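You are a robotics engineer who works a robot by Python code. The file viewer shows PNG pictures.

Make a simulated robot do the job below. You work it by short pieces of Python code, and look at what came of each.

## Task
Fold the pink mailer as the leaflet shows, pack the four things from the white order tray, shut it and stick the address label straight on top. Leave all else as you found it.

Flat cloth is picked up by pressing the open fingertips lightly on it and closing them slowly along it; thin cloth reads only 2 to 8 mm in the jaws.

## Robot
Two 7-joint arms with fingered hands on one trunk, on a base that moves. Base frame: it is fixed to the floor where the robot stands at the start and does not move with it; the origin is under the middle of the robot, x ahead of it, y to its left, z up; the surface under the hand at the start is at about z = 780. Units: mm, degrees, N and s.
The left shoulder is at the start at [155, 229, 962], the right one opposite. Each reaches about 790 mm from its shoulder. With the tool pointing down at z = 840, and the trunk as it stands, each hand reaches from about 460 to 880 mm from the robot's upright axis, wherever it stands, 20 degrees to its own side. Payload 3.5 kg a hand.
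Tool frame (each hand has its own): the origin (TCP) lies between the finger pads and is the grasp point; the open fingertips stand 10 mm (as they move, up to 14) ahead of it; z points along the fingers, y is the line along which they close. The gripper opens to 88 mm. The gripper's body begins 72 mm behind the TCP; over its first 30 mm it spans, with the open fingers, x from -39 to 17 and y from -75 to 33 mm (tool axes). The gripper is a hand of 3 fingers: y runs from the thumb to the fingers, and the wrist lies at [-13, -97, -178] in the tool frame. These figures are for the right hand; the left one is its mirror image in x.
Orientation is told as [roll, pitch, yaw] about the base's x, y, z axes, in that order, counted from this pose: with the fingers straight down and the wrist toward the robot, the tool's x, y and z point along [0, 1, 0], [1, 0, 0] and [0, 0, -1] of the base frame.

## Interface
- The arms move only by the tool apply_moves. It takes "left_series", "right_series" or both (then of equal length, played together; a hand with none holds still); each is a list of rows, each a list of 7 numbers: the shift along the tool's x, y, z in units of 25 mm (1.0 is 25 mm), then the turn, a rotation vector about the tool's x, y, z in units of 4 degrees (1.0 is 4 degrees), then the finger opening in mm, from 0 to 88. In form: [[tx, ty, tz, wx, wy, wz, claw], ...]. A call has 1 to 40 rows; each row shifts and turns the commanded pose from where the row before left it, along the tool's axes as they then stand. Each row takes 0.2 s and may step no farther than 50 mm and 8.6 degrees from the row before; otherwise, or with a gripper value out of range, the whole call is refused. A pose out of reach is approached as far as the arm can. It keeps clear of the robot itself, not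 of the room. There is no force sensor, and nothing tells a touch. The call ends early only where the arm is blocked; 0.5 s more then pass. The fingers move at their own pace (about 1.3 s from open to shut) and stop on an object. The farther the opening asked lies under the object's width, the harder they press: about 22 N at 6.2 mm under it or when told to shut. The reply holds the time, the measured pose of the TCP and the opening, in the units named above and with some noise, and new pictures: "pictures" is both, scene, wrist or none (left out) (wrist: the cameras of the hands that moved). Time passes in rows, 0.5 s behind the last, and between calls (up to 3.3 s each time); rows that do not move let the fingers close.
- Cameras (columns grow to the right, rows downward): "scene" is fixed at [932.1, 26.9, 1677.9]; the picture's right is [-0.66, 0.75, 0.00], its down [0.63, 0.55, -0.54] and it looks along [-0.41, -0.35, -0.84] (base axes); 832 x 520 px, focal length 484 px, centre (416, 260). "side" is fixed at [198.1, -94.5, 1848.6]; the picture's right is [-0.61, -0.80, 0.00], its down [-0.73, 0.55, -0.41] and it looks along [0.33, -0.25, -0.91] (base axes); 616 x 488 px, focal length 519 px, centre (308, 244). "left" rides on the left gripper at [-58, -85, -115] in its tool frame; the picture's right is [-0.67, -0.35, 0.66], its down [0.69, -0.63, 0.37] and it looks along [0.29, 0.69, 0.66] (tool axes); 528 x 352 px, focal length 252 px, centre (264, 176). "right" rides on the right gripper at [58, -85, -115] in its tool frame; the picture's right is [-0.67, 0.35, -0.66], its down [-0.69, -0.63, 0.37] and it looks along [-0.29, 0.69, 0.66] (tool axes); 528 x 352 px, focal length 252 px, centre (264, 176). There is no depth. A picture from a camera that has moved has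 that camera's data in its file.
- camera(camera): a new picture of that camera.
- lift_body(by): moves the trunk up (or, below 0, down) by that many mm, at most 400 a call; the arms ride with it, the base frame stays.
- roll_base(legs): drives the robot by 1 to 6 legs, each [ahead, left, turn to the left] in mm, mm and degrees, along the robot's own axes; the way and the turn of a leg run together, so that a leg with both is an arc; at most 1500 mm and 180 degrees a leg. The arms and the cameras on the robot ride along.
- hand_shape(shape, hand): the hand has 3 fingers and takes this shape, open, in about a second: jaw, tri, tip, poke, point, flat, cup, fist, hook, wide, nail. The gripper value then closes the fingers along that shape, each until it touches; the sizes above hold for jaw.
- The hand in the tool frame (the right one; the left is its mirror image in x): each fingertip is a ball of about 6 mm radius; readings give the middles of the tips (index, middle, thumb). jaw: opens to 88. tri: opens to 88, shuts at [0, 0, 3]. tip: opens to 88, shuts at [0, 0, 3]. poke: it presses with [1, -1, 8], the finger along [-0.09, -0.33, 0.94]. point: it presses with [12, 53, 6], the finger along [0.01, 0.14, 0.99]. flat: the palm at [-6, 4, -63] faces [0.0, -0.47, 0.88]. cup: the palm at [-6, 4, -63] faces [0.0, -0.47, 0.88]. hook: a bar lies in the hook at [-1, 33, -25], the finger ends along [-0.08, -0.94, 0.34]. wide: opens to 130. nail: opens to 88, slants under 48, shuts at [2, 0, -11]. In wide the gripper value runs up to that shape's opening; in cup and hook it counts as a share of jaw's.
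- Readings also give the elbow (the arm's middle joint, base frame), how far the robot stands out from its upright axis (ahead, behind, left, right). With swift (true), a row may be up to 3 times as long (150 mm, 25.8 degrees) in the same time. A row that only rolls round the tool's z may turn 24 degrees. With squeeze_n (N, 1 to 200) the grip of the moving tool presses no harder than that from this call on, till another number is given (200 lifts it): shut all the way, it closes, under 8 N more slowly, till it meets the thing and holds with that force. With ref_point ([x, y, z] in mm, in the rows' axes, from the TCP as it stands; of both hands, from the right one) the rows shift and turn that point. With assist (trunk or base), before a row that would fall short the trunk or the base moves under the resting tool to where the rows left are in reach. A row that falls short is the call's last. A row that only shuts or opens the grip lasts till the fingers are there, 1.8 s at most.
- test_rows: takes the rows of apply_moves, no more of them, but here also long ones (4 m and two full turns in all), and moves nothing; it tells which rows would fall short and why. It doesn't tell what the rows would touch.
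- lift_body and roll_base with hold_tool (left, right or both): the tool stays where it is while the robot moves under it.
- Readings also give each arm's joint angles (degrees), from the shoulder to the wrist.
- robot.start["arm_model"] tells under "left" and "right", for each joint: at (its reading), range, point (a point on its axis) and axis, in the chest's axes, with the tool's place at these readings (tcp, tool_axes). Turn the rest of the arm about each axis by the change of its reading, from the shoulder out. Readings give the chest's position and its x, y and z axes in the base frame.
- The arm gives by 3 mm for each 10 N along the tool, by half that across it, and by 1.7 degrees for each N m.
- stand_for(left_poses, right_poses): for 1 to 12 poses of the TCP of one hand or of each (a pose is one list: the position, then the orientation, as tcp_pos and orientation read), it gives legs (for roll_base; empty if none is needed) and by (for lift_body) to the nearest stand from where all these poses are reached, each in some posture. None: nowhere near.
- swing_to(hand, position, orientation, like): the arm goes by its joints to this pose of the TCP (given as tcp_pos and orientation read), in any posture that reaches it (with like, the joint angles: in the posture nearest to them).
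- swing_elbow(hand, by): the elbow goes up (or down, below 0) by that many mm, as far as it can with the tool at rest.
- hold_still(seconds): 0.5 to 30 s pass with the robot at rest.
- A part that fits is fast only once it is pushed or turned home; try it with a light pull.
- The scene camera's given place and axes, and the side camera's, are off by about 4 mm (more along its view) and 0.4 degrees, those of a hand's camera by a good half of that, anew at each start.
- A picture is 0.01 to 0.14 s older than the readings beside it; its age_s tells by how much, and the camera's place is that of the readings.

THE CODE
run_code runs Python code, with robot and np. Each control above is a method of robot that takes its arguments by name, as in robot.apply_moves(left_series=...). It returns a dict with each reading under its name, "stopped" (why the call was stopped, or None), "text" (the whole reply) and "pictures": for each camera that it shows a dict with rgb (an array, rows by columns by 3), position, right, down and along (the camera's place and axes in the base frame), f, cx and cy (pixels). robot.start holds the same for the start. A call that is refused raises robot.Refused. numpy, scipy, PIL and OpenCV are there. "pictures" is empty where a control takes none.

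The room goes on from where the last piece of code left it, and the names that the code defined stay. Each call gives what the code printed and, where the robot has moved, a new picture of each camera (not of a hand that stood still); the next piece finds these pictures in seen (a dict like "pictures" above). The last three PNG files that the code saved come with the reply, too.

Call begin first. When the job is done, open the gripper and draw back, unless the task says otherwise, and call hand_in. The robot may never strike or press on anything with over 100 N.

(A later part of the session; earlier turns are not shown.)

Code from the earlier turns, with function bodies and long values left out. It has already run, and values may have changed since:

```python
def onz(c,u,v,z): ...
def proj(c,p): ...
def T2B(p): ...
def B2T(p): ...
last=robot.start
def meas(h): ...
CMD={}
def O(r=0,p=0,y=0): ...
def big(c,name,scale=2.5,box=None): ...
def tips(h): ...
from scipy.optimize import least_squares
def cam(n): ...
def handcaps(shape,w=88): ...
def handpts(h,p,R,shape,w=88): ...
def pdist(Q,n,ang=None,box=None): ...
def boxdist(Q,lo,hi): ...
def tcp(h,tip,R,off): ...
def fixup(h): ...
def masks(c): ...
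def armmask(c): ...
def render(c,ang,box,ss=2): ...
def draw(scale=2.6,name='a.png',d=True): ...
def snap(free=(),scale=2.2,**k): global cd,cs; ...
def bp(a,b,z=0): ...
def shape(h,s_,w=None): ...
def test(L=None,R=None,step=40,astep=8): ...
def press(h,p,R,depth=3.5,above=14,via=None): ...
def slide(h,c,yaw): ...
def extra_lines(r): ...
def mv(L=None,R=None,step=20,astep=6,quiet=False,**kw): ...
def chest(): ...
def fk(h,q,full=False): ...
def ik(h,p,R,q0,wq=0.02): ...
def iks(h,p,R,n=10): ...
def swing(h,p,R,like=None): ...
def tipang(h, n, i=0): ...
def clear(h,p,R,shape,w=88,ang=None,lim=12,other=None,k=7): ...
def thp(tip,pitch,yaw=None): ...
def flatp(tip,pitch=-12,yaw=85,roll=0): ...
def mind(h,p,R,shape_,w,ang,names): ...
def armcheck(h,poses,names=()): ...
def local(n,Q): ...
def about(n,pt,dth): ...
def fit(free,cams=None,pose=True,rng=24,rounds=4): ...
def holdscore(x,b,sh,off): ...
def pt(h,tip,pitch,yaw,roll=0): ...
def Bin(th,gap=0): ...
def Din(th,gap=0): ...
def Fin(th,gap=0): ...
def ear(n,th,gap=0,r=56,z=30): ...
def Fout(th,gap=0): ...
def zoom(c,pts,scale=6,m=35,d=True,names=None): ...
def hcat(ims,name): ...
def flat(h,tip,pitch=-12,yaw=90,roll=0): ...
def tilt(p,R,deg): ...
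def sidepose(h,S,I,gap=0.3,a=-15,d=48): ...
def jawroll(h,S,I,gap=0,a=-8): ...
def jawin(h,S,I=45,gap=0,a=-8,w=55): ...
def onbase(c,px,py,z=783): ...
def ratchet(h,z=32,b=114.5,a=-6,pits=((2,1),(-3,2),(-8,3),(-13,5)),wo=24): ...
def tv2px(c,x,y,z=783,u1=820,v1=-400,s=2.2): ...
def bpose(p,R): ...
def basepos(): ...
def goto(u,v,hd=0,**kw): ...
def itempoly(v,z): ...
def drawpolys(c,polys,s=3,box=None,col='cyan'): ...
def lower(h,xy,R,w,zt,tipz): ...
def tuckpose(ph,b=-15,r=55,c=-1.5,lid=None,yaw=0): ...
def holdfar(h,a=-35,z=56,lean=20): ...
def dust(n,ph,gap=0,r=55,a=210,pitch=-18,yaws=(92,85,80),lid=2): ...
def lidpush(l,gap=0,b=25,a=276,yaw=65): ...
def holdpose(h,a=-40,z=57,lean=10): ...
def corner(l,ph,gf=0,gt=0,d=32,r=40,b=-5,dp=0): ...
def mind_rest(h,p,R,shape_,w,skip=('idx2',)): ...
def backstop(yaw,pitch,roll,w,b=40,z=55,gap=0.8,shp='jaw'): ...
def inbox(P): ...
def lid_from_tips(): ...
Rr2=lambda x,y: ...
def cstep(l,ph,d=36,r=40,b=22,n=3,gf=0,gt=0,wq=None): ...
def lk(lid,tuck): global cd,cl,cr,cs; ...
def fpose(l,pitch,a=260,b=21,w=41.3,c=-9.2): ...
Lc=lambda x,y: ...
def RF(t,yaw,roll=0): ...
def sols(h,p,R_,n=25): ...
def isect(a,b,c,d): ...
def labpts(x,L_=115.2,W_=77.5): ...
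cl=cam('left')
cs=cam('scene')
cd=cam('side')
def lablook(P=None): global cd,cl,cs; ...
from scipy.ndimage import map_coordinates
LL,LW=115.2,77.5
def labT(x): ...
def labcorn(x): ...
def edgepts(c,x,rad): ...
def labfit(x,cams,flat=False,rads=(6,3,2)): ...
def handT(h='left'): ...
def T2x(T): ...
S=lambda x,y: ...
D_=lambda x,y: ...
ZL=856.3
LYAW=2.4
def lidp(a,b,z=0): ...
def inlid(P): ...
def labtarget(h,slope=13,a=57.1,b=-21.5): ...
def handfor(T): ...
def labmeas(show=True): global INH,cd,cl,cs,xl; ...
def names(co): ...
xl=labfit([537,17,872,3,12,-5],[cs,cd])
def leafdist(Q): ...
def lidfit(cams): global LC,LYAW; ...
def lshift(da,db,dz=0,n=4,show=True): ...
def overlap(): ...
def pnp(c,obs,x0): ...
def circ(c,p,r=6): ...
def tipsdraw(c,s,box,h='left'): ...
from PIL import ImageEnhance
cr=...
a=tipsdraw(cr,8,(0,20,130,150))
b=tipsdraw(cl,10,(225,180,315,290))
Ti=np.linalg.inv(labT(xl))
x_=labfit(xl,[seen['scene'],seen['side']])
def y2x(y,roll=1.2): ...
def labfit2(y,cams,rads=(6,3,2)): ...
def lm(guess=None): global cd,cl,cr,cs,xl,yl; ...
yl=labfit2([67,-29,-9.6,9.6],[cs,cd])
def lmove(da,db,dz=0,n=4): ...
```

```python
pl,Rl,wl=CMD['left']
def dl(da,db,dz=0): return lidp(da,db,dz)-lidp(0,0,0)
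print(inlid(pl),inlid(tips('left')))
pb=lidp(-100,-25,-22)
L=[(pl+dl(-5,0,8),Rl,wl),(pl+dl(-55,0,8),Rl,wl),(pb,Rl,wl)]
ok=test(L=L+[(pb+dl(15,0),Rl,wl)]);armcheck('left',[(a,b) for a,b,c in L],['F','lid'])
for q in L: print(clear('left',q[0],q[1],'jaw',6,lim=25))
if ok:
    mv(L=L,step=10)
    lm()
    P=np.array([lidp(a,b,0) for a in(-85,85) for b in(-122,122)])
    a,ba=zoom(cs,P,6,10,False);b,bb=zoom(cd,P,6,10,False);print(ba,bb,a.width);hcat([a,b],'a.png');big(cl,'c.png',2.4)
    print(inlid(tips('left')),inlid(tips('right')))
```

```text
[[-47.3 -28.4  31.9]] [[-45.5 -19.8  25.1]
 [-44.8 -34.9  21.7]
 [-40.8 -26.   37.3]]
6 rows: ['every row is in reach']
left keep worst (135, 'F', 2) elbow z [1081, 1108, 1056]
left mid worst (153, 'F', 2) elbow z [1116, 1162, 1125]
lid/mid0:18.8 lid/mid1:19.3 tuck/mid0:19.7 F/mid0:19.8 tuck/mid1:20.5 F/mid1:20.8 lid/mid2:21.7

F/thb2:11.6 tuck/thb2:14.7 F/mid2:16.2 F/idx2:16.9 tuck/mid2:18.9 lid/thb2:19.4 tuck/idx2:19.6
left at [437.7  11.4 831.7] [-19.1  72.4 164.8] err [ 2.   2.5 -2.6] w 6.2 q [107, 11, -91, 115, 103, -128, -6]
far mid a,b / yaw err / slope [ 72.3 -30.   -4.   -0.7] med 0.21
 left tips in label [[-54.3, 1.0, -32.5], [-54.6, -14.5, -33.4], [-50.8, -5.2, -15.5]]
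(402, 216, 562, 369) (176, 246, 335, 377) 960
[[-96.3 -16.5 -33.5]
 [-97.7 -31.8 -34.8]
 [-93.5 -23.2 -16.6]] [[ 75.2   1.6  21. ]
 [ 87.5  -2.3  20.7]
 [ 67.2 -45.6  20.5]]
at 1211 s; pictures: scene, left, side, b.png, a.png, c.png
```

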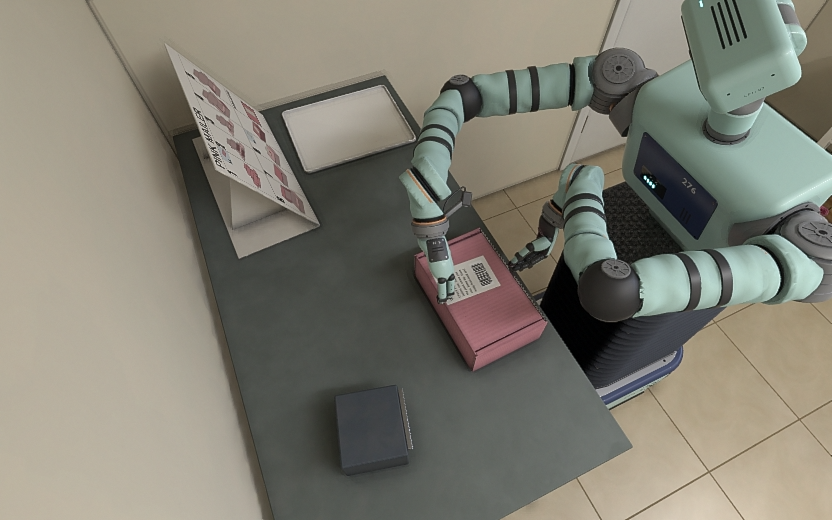

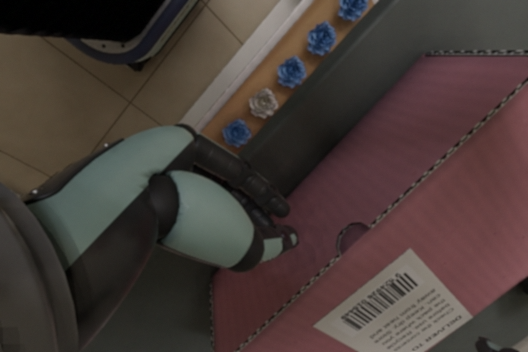

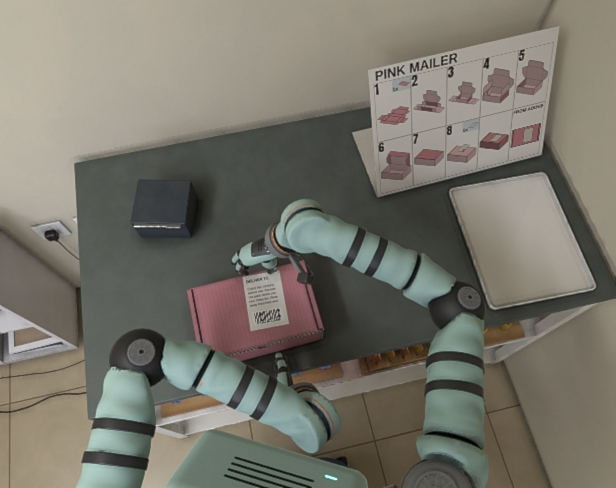

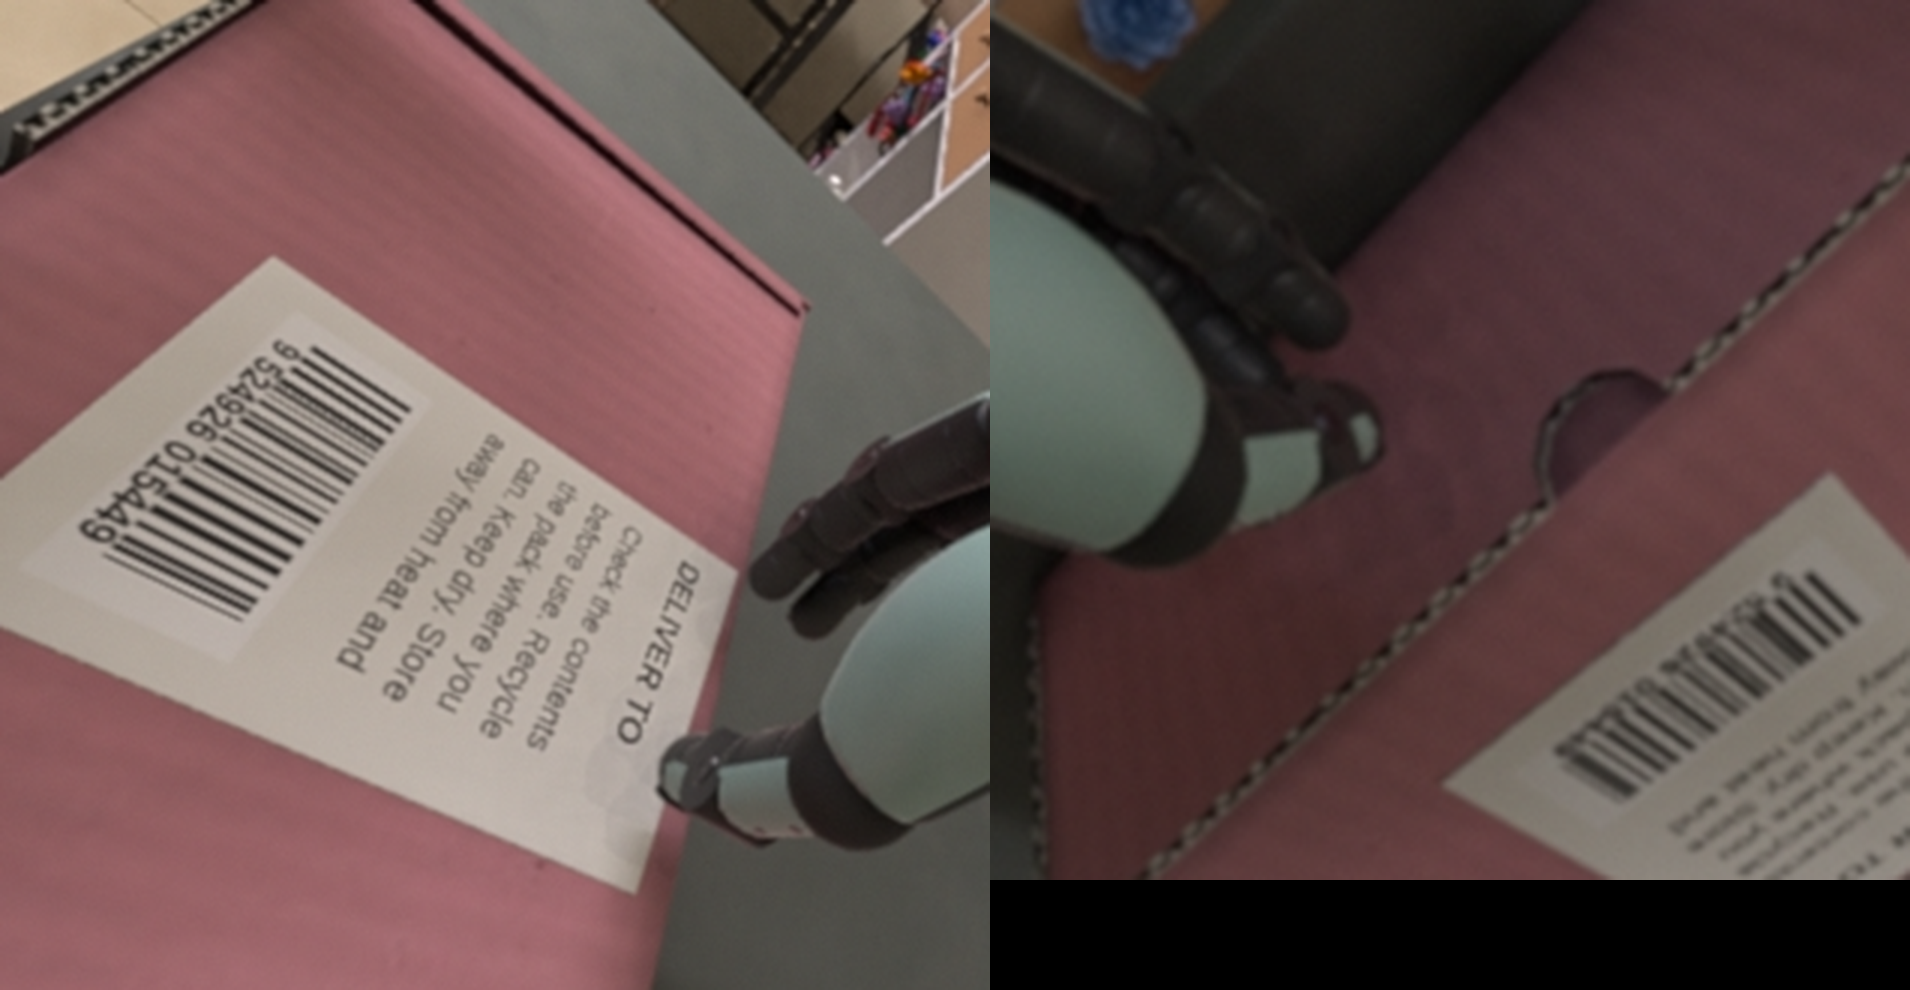

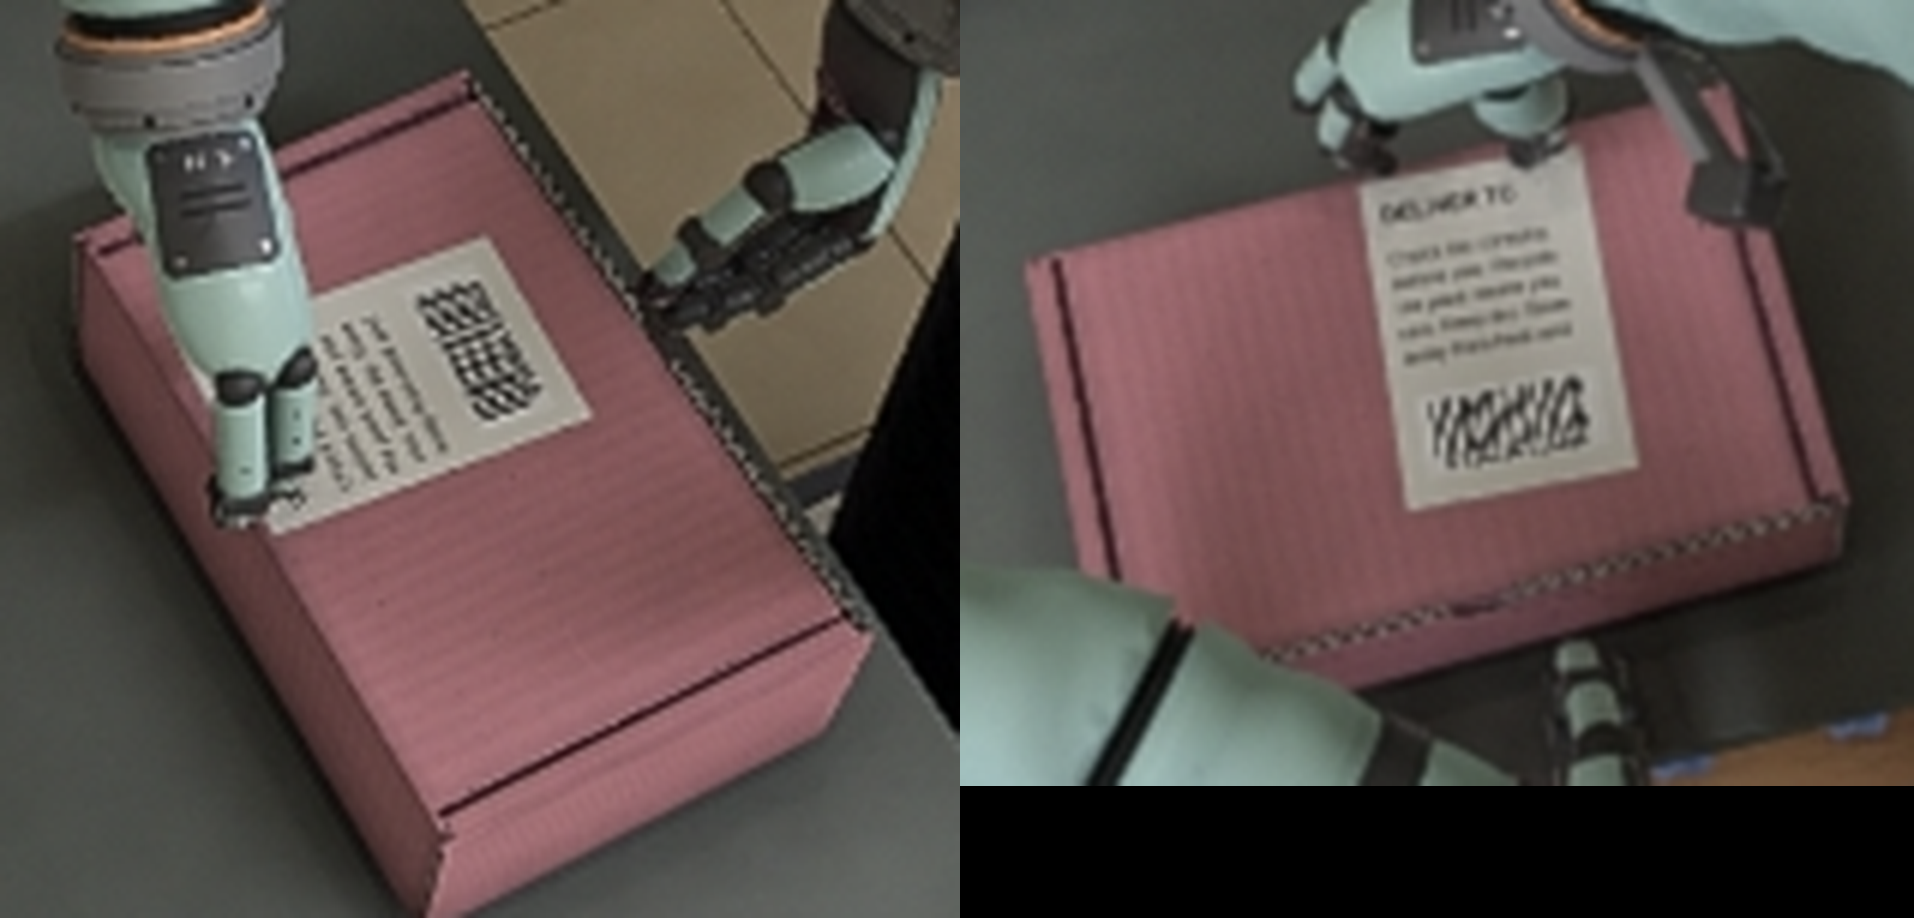

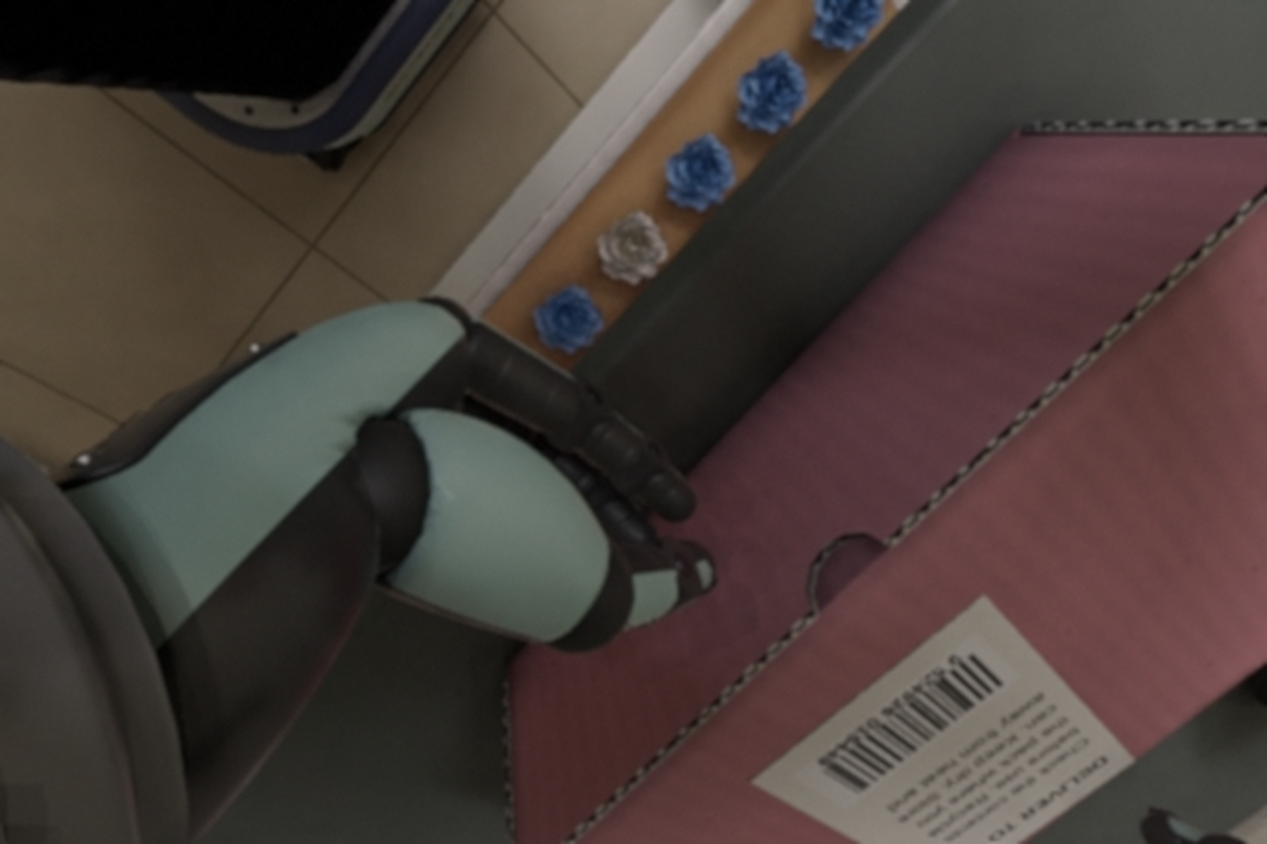

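```python
print(inlid(B2T(onz(cl,1018/2.4,132/2.4,781))),inlid(B2T(onz(cl,516/2.4,655/2.4,781))),inlid(B2T(onz(cl,985/2.4,596/2.4,857.5))),inlid(B2T(onz(cl,751/2.4,782/2.4,857.5))),inlid(B2T(onz(cl,1135/2.4,757/2.4,857.5))))
print(inlid(labcorn(xl)))
lmove(11,0,0,4)
Rh=O(0,0,LYAW+84);wr=CMD['right'][2]
pt_=lidp(58,62,18)
Rw=[(lidp(70,-20,35),Rh,wr),(pt_+[0,0,15],Rh,wr),(pt_,Rh,wr,3)]
if test(R=Rw):
    mv(R=Rw,step=12);fixup('right');CMD['right']=(CMD['right'][0],CMD['right'][1],wr)
    print(inlid(tips('right')))
    rec=[]
    for k in range(12):
        p,R_,_=CMD['right'];mv(R=[(p+[0,0,-1.0 if k<3 else -0.7],R_,wr,1)],quiet=True)
        zc=CMD['right'][0][2];zm=meas('right')[0][2];t=inlid(tips('right'))[:,2]
        rec.append((zc,zm));print(round(zc-ZL,1),round(zm-ZL,1),t,last['right_fingertips'],last['right_width'])
        if t.min()<6.2 or zm-zc>1.6: break
```

```text
[[-72.6 124.9 -75.3]] [[ -72.9 -112.9  -75.3]] [[-37.2  19.6   1.2]] [[-42.6 -57.2   1.2]] [[79.6 12.8  1.2]]
[[ 75.    8.6   1.7]
 [ 69.6 -68.6   0.1]
 [-45.4 -60.5  -1.2]
 [-39.9  16.7   0.4]]
moved [10.5  0.4  0.5]
8 rows: ['every row is in reach']
right at [589.4 102.4 874.5] [ 0.   0.  86.5] err [-0.4 -0.1  0.2] w 33.6 q [88, 35, -57, 81, 115, -78, -4]
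[[55.7 86.2 15.5]
 [68.5 84.3 15.3]
 [55.4 38.3 15.4]]
17.2 16.6 [13.9 13.7 13.8] [[4.4, 24.0, 2.7], [-8.5, 23.4, 2.9], [-0.2, -23.7, 2.8]] 33.6
16.2 16.7 [14.  13.8 13.9] [[4.4, 24.0, 2.7], [-8.5, 23.4, 2.9], [-0.2, -23.7, 2.8]] 33.6
15.2 13.9 [11.2 11.  11.1] [[4.4, 24.0, 2.7], [-8.5, 23.4, 2.9], [-0.2, -23.7, 2.8]] 33.6
14.5 13.7 [11.  10.8 10.9] [[4.4, 24.0, 2.7], [-8.5, 23.4, 2.9], [-0.2, -23.7, 2.8]] 33.6
13.8 13.7 [11.  10.8 10.9] [[4.4, 24.0, 2.7], [-8.5, 23.4, 2.9], [-0.2, -23.7, 2.8]] 33.6
13.1 12.9 [10.2 10.  10.1] [[4.4, 24.0, 2.7], [-8.5, 23.4, 2.9], [-0.2, -23.7, 2.8]] 33.6
12.4 12.4 [9.7 9.4 9.6] [[4.4, 24.0, 2.7], [-8.5, 23.4, 2.9], [-0.2, -23.7, 2.8]] 33.6
11.7 12.3 [9.6 9.3 9.5] [[4.4, 24.0, 2.7], [-8.5, 23.4, 2.9], [-0.2, -23.7, 2.8]] 33.6
11.0 12.0 [9.2 9.1 9.3] [[5.1, 23.1, 2.8], [-8.5, 23.4, 2.9], [-0.8, -25.0, 2.7]] 35.7
10.3 12.1 [8.9 8.8 9.4] [[5.8, 24.3, 3.2], [-9.8, 24.4, 3.3], [-0.8, -25.0, 2.7]] 36.2
at 1220 s; pictures: scene, right, left, side
```

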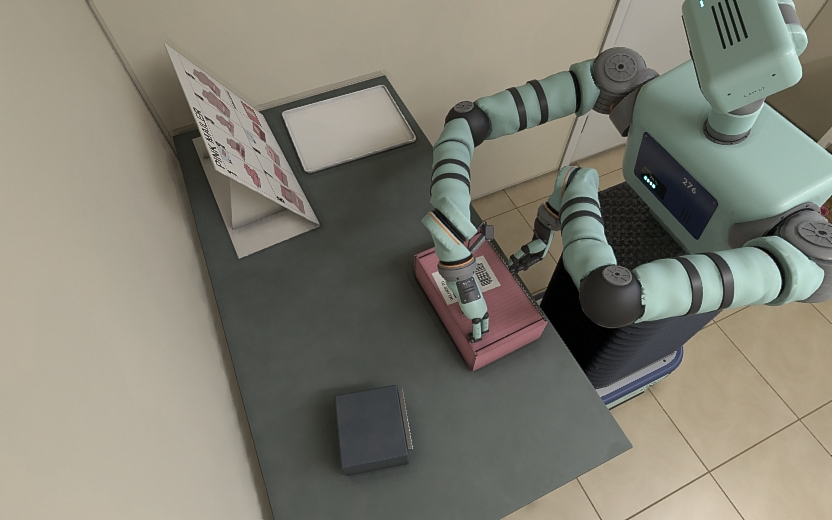

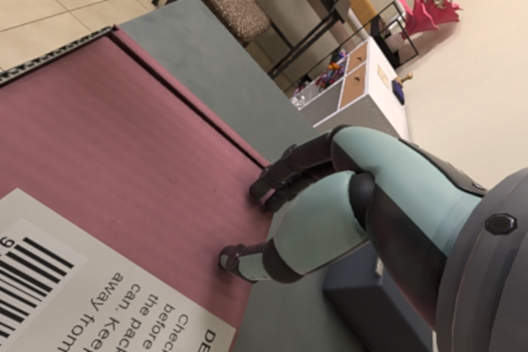

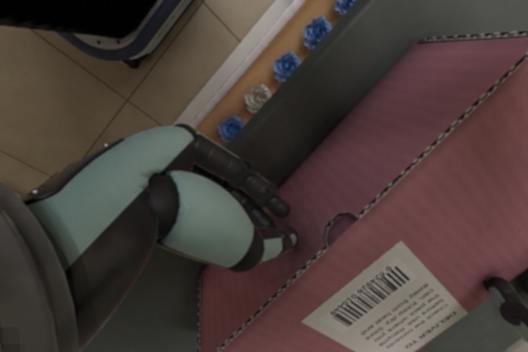

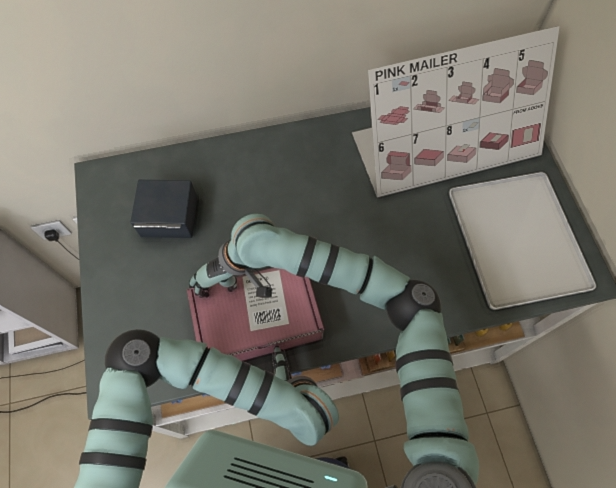

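```python
cr=cam('right')
for nm,px in dict(FL=(236,328),NL=(18,188),back1=(253,278),back2=(228,351)).items(): print(nm,inlid(B2T(onz(cr,*px,858.9))))
p,R_,_=CMD['right'];pm=meas('right')[0];print(inlid(p),inlid(pm))
Rw=[(p+[0,0,14],R_,wr,3),(lidp(92,-27,26),Rh,wr),(lidp(92,-27,12.6),Rh,wr,4)]
mv(R=Rw,step=12)
print(inlid(tips('right')),inlid(meas('right')[0]),inlid(CMD['right'][0]))
lm()
```

```text
FL [[74.3 12.   2.6]]
NL [[-38.1  18.6   2.6]]
back1 [[75.1 39.   2.6]]
back2 [[74.   1.7  2.6]]
[[57.6 61.9 10.3]] [[57.7 62.2 12.1]]
right at [626.8  15.3 868.2] [ 0.1  0.  86.3] err [-0.8  0.3 -0.7] w 36.2 q [84, 42, -52, 77, 123, -84, -16]
[[ 87.9  -1.9   8.7]
 [103.5  -3.4   8.6]
 [ 89.5 -51.7   9.1]] [[ 91.2 -26.6  11.9]] [[ 92.  -27.   12.6]]
far mid a,b / yaw err / slope [ 72.3 -30.   -4.   -0.7] med 0.2
 left tips in label [[-44.1, 2.0, -31.9], [-44.4, -13.4, -32.9], [-40.6, -4.2, -15.0]]
at 1223 s; pictures: scene, right, side, a.png, b.png
```

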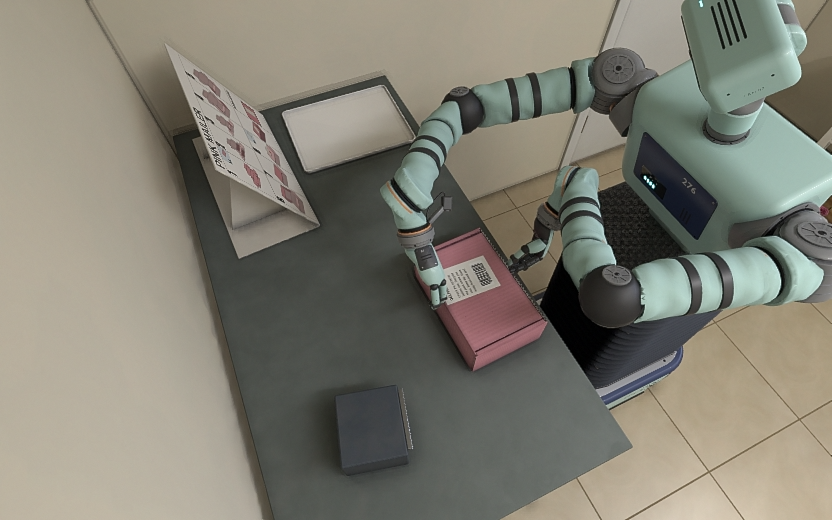

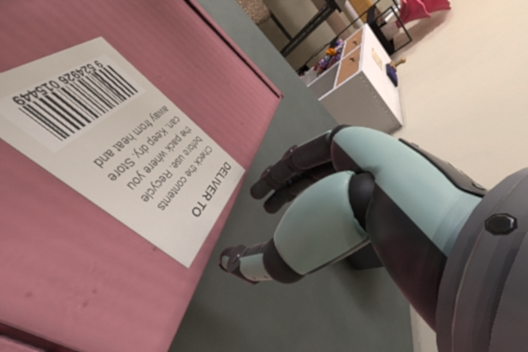

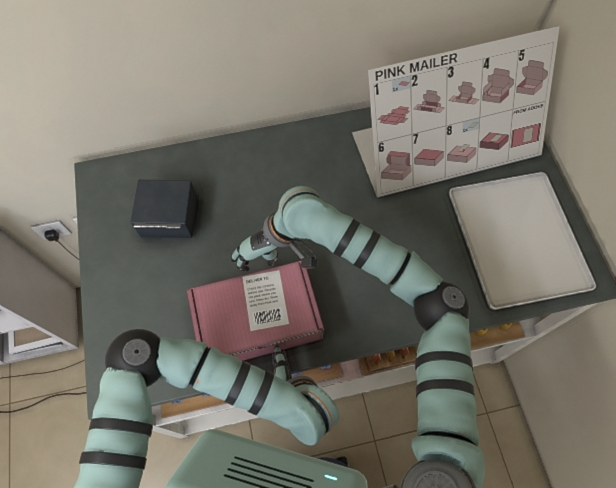

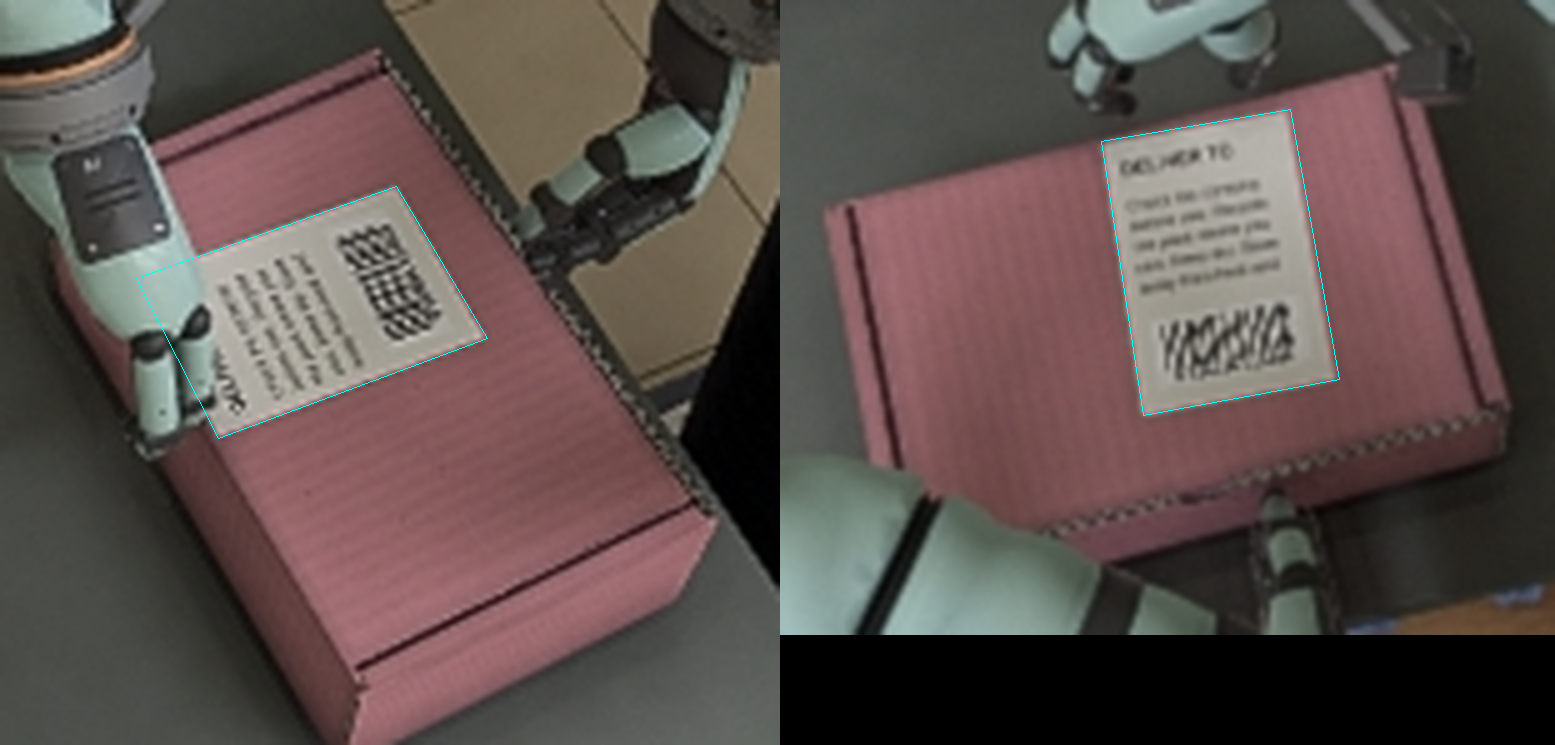

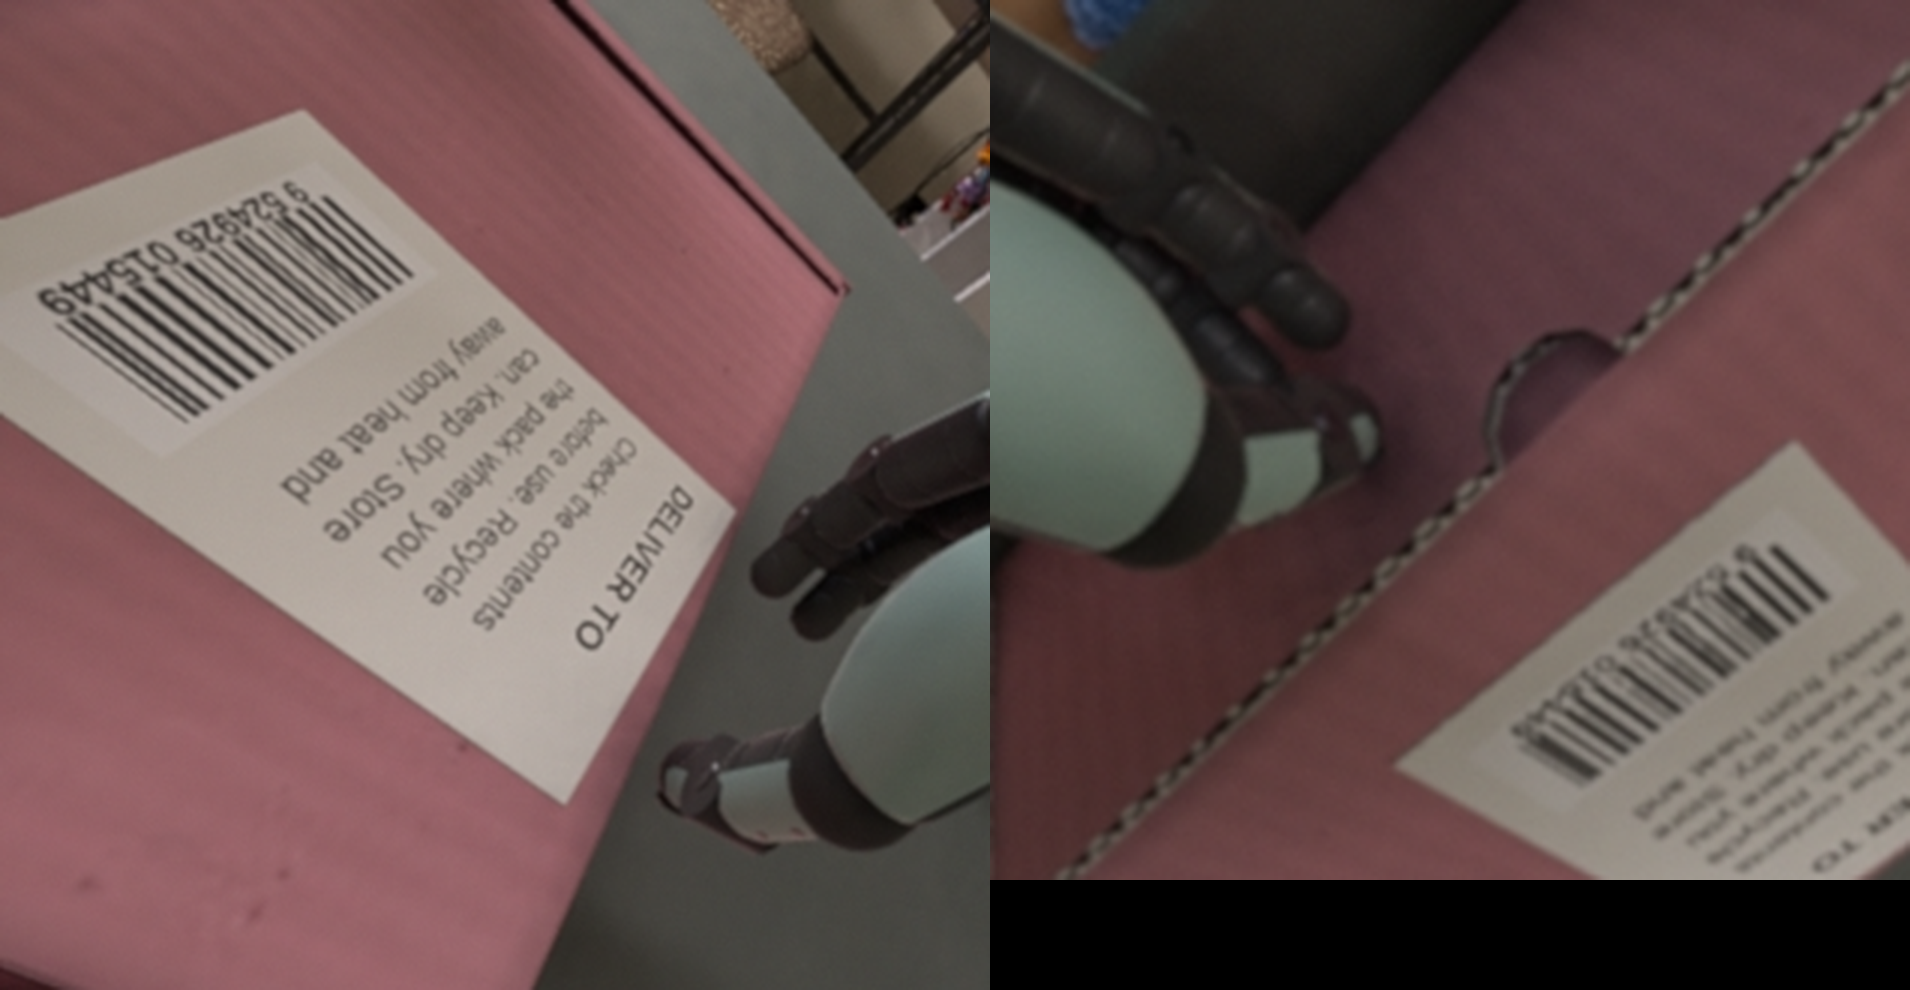

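```python
from scipy.optimize import minimize
REF={'cs':cs,'cd':cd}
def boxshift(c,ref,pts,m=7):
    out=[]
    for P in pts:
        px=proj(ref,T2B(P));x,y=int(px[0]),int(px[1]);A=ref['rgb'].astype(float);Bm=c['rgb'].astype(float)
        yy,xx=np.mgrid[y-m:y+m+1,x-m:x+m+1];f=lambda I:I[...,0]-0.6*I[...,1]
        a=f(A)[yy,xx];a=(a-a.mean())/a.std();FB=f(Bm)
        def cost(d):
            b=map_coordinates(FB,[yy+d[1],xx+d[0]],order=1);return -(a*(b-b.mean())/b.std()).mean()
        d0_=min(((i,j) for i in range(-4,5) for j in range(-4,5)),key=cost);d=minimize(cost,np.array(d0_)+0.01,method='Nelder-Mead',options=dict(initial_simplex=np.array(d0_)+np.array([[0,0],[.5,0],[0,.5]]))).x
        out.append((inlid(B2T(onz(c,px[0]+d[0],px[1]+d[1],P[2])))-inlid(P))[0,:2].round(1).tolist())
    return out
def track():
    global cs,cd,cr,yl,xl
    cs=cam('scene');cd=cam('side');yl=labfit2(yl,[cs,cd],rads=(4,2,2));xl=y2x(yl)
    bs=boxshift(cs,REF['cs'],[lidp(76,116,0),lidp(-76,116,0),lidp(-76,-116,0)])
    print('   box shift',bs,'tips',inlid(tips('right')).tolist(),'tcp z',inlid(meas('right')[0])[0,2]);return np.mean(bs,0)
def rmove(da,db,dz=0,n=2):
    p,R_,w=CMD['right'];mv(R=[(p+dl(da,db,dz),R_,w,n)],quiet=True)
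rmove(-6,0,0,4);bs=track();y0=yl.copy()
for k in range(4):
    rmove(-2,0.3,0,2);bs=track()
    if inlid(tips('right'))[0,0]<yl[0]+2+1.0: print('ball over edge');break
lm()
```

```text
far mid a,b / yaw err / slope [ 72.3 -30.   -4.   -0.7] med 0.19
   box shift [[0.0, -0.1], [0.0, -0.1], [0.0, 0.0]] tips [[81.7, -2.9, 6.5], [97.3, -4.5, 6.4], [83.3, -52.8, 6.9]] tcp z 9.7
far mid a,b / yaw err / slope [ 72.2 -30.   -4.   -0.7] med 0.19
   box shift [[-0.2, -0.1], [0.0, 0.0], [0.0, 0.1]] tips [[79.8, -2.0, 8.4], [95.5, -3.6, 8.2], [81.5, -51.9, 8.8]] tcp z 11.6
far mid a,b / yaw err / slope [ 72.2 -30.   -4.   -0.7] med 0.21
   box shift [[-0.2, 0.0], [0.0, 0.0], [0.0, 0.1]] tips [[76.9, -2.4, 8.8], [92.5, -3.9, 8.6], [77.0, -52.0, 8.8]] tcp z 12.0
far mid a,b / yaw err / slope [ 70.5 -29.4  -3.4  -0.7] med 0.2
   box shift [[-0.1, -0.1], [0.0, 0.0], [0.0, 0.0]] tips [[75.7, -2.4, 8.1], [92.0, -2.8, 8.2], [76.5, -50.9, 8.4]] tcp z 11.6
far mid a,b / yaw err / slope [ 70.1 -29.2  -3.3  -0.7] med 0.21
   box shift [[-0.2, -0.1], [0.0, 0.0], [0.0, 0.1]] tips [[76.2, -1.7, 7.6], [90.5, -2.9, 7.4], [75.0, -50.9, 7.6]] tcp z 10.8
far mid a,b / yaw err / slope [ 70.1 -29.1  -3.3  -0.7] med 0.21
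 left tips in label [[-41.7, 3.4, -32.0], [-42.2, -12.1, -32.9], [-38.3, -2.9, -15.0]]
at 1228 s; pictures: scene, right, side, a.png, b.png
```

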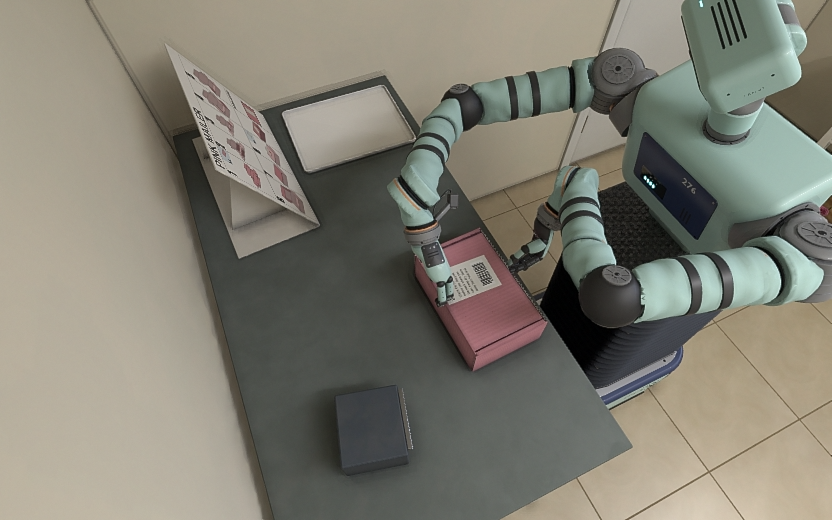

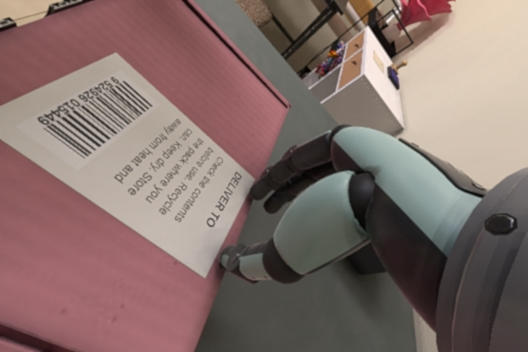

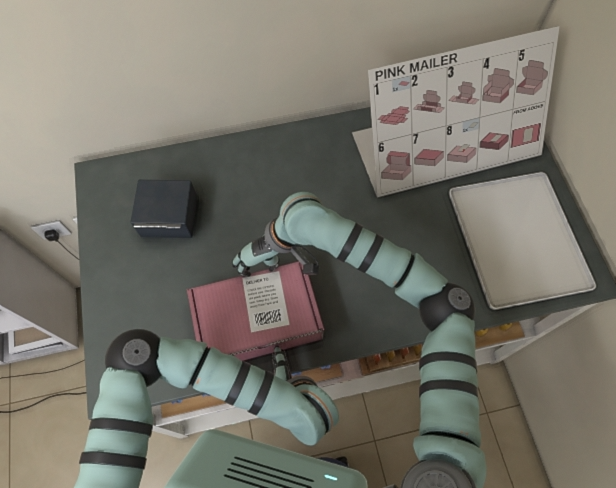

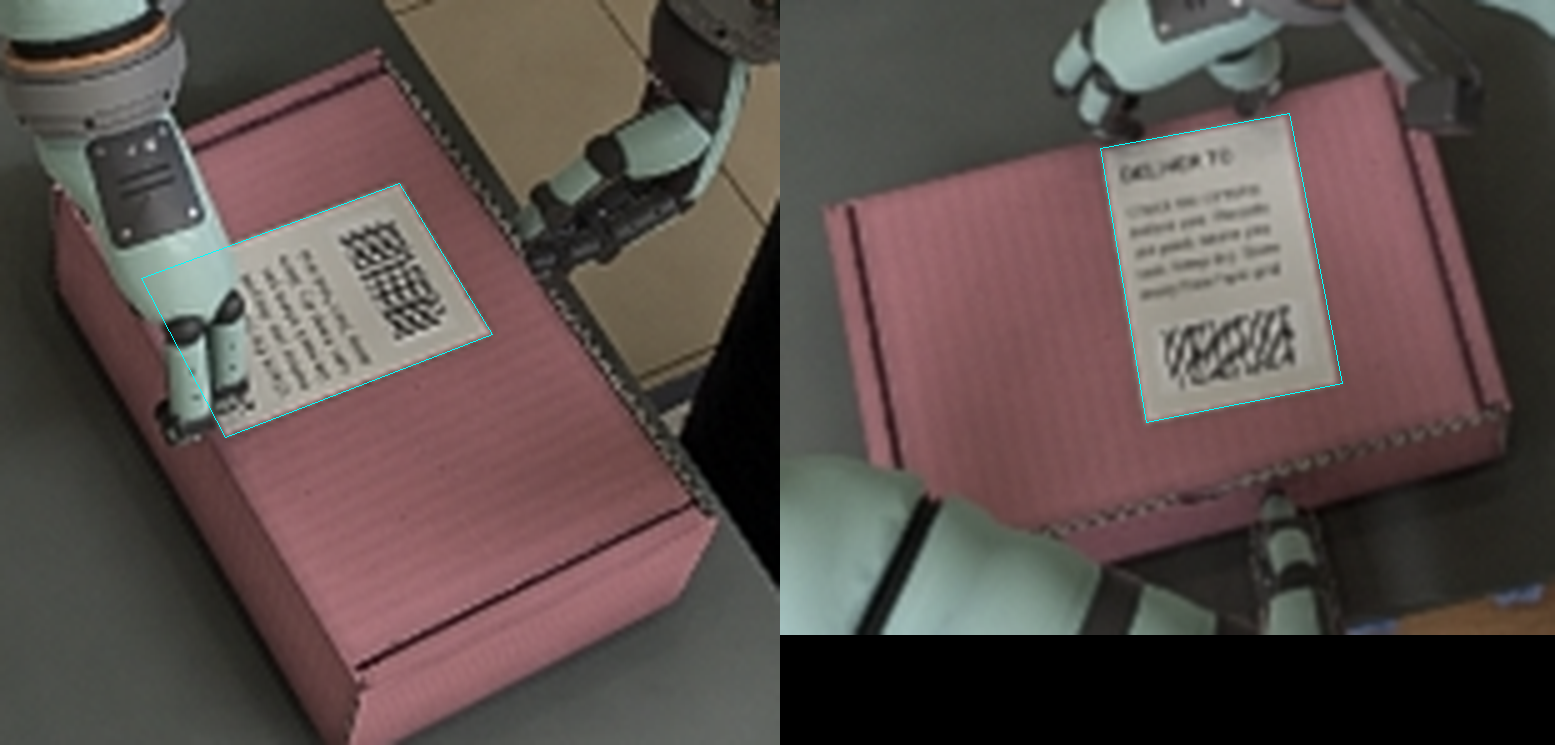

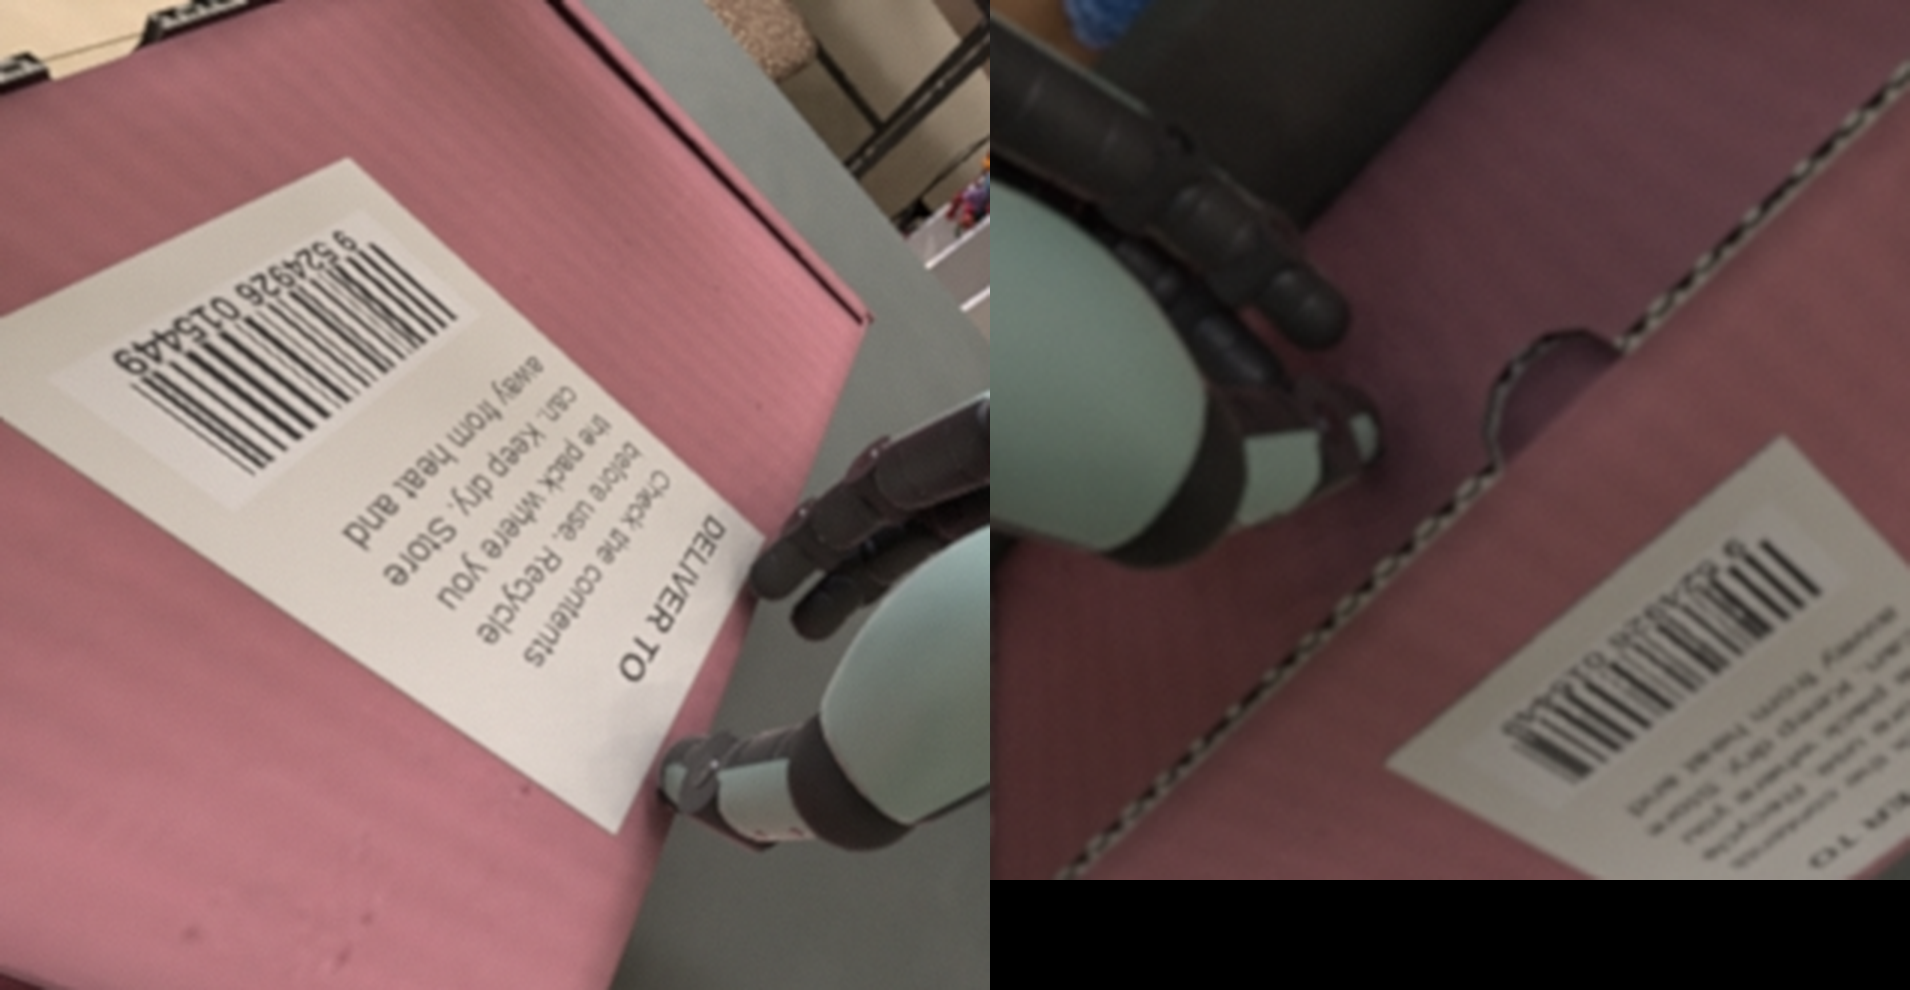

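```python
def pushloop(n,da=-2,db=0.5,goal=61.0):
    for k in range(n):
        z=inlid(meas('right')[0])[0,2];dz=float(np.clip((11.6-z)*0.6,-0.4,0.6))
        rmove(da,db,dz,2);bs=track()
        T_=inlid(tips('right'));gap=[T_[i,0]-(yl[0]-np.tan(np.radians(yl[2]))*(T_[i,1]-2.5-yl[1])) for i in(0,2)]
        print('   gaps',np.round(gap,1))
        if min(gap)<1.2: print('ball over edge');break
        if yl[0]-bs[0]<goal: break
pushloop(4)
lm()
```

```text
far mid a,b / yaw err / slope [ 69.7 -29.1  -3.2  -0.7] med 0.2
   box shift [[-0.2, -0.1], [0.0, 0.0], [0.0, 0.1]] tips [[73.6, -1.4, 10.4], [87.9, -2.6, 10.2], [72.4, -50.6, 10.4]] tcp z 13.6
   gaps [2.5 4. ]
far mid a,b / yaw err / slope [ 69.7 -29.2  -3.3  -0.7] med 0.19
   box shift [[-0.2, -0.1], [0.0, 0.0], [0.0, 0.0]] tips [[72.7, 0.3, 9.4], [87.1, -0.9, 9.3], [71.5, -48.9, 9.4]] tcp z 12.6
   gaps [1.4 3. ]
far mid a,b / yaw err / slope [ 69.7 -29.2  -3.4  -0.7] med 0.19
   box shift [[-0.1, -0.1], [0.0, 0.0], [0.0, 0.1]] tips [[68.6, 0.5, 8.8], [84.9, -0.8, 8.8], [69.4, -48.8, 8.9]] tcp z 12.1
   gaps [-2.7  1. ]
ball over edge
far mid a,b / yaw err / slope [ 69.7 -29.2  -3.4  -0.7] med 0.2
 left tips in label [[-41.5, 3.2, -32.0], [-42.0, -12.2, -32.9], [-38.0, -3.0, -15.0]]
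at 1229 s; pictures: scene, right, side, a.png, b.png
```

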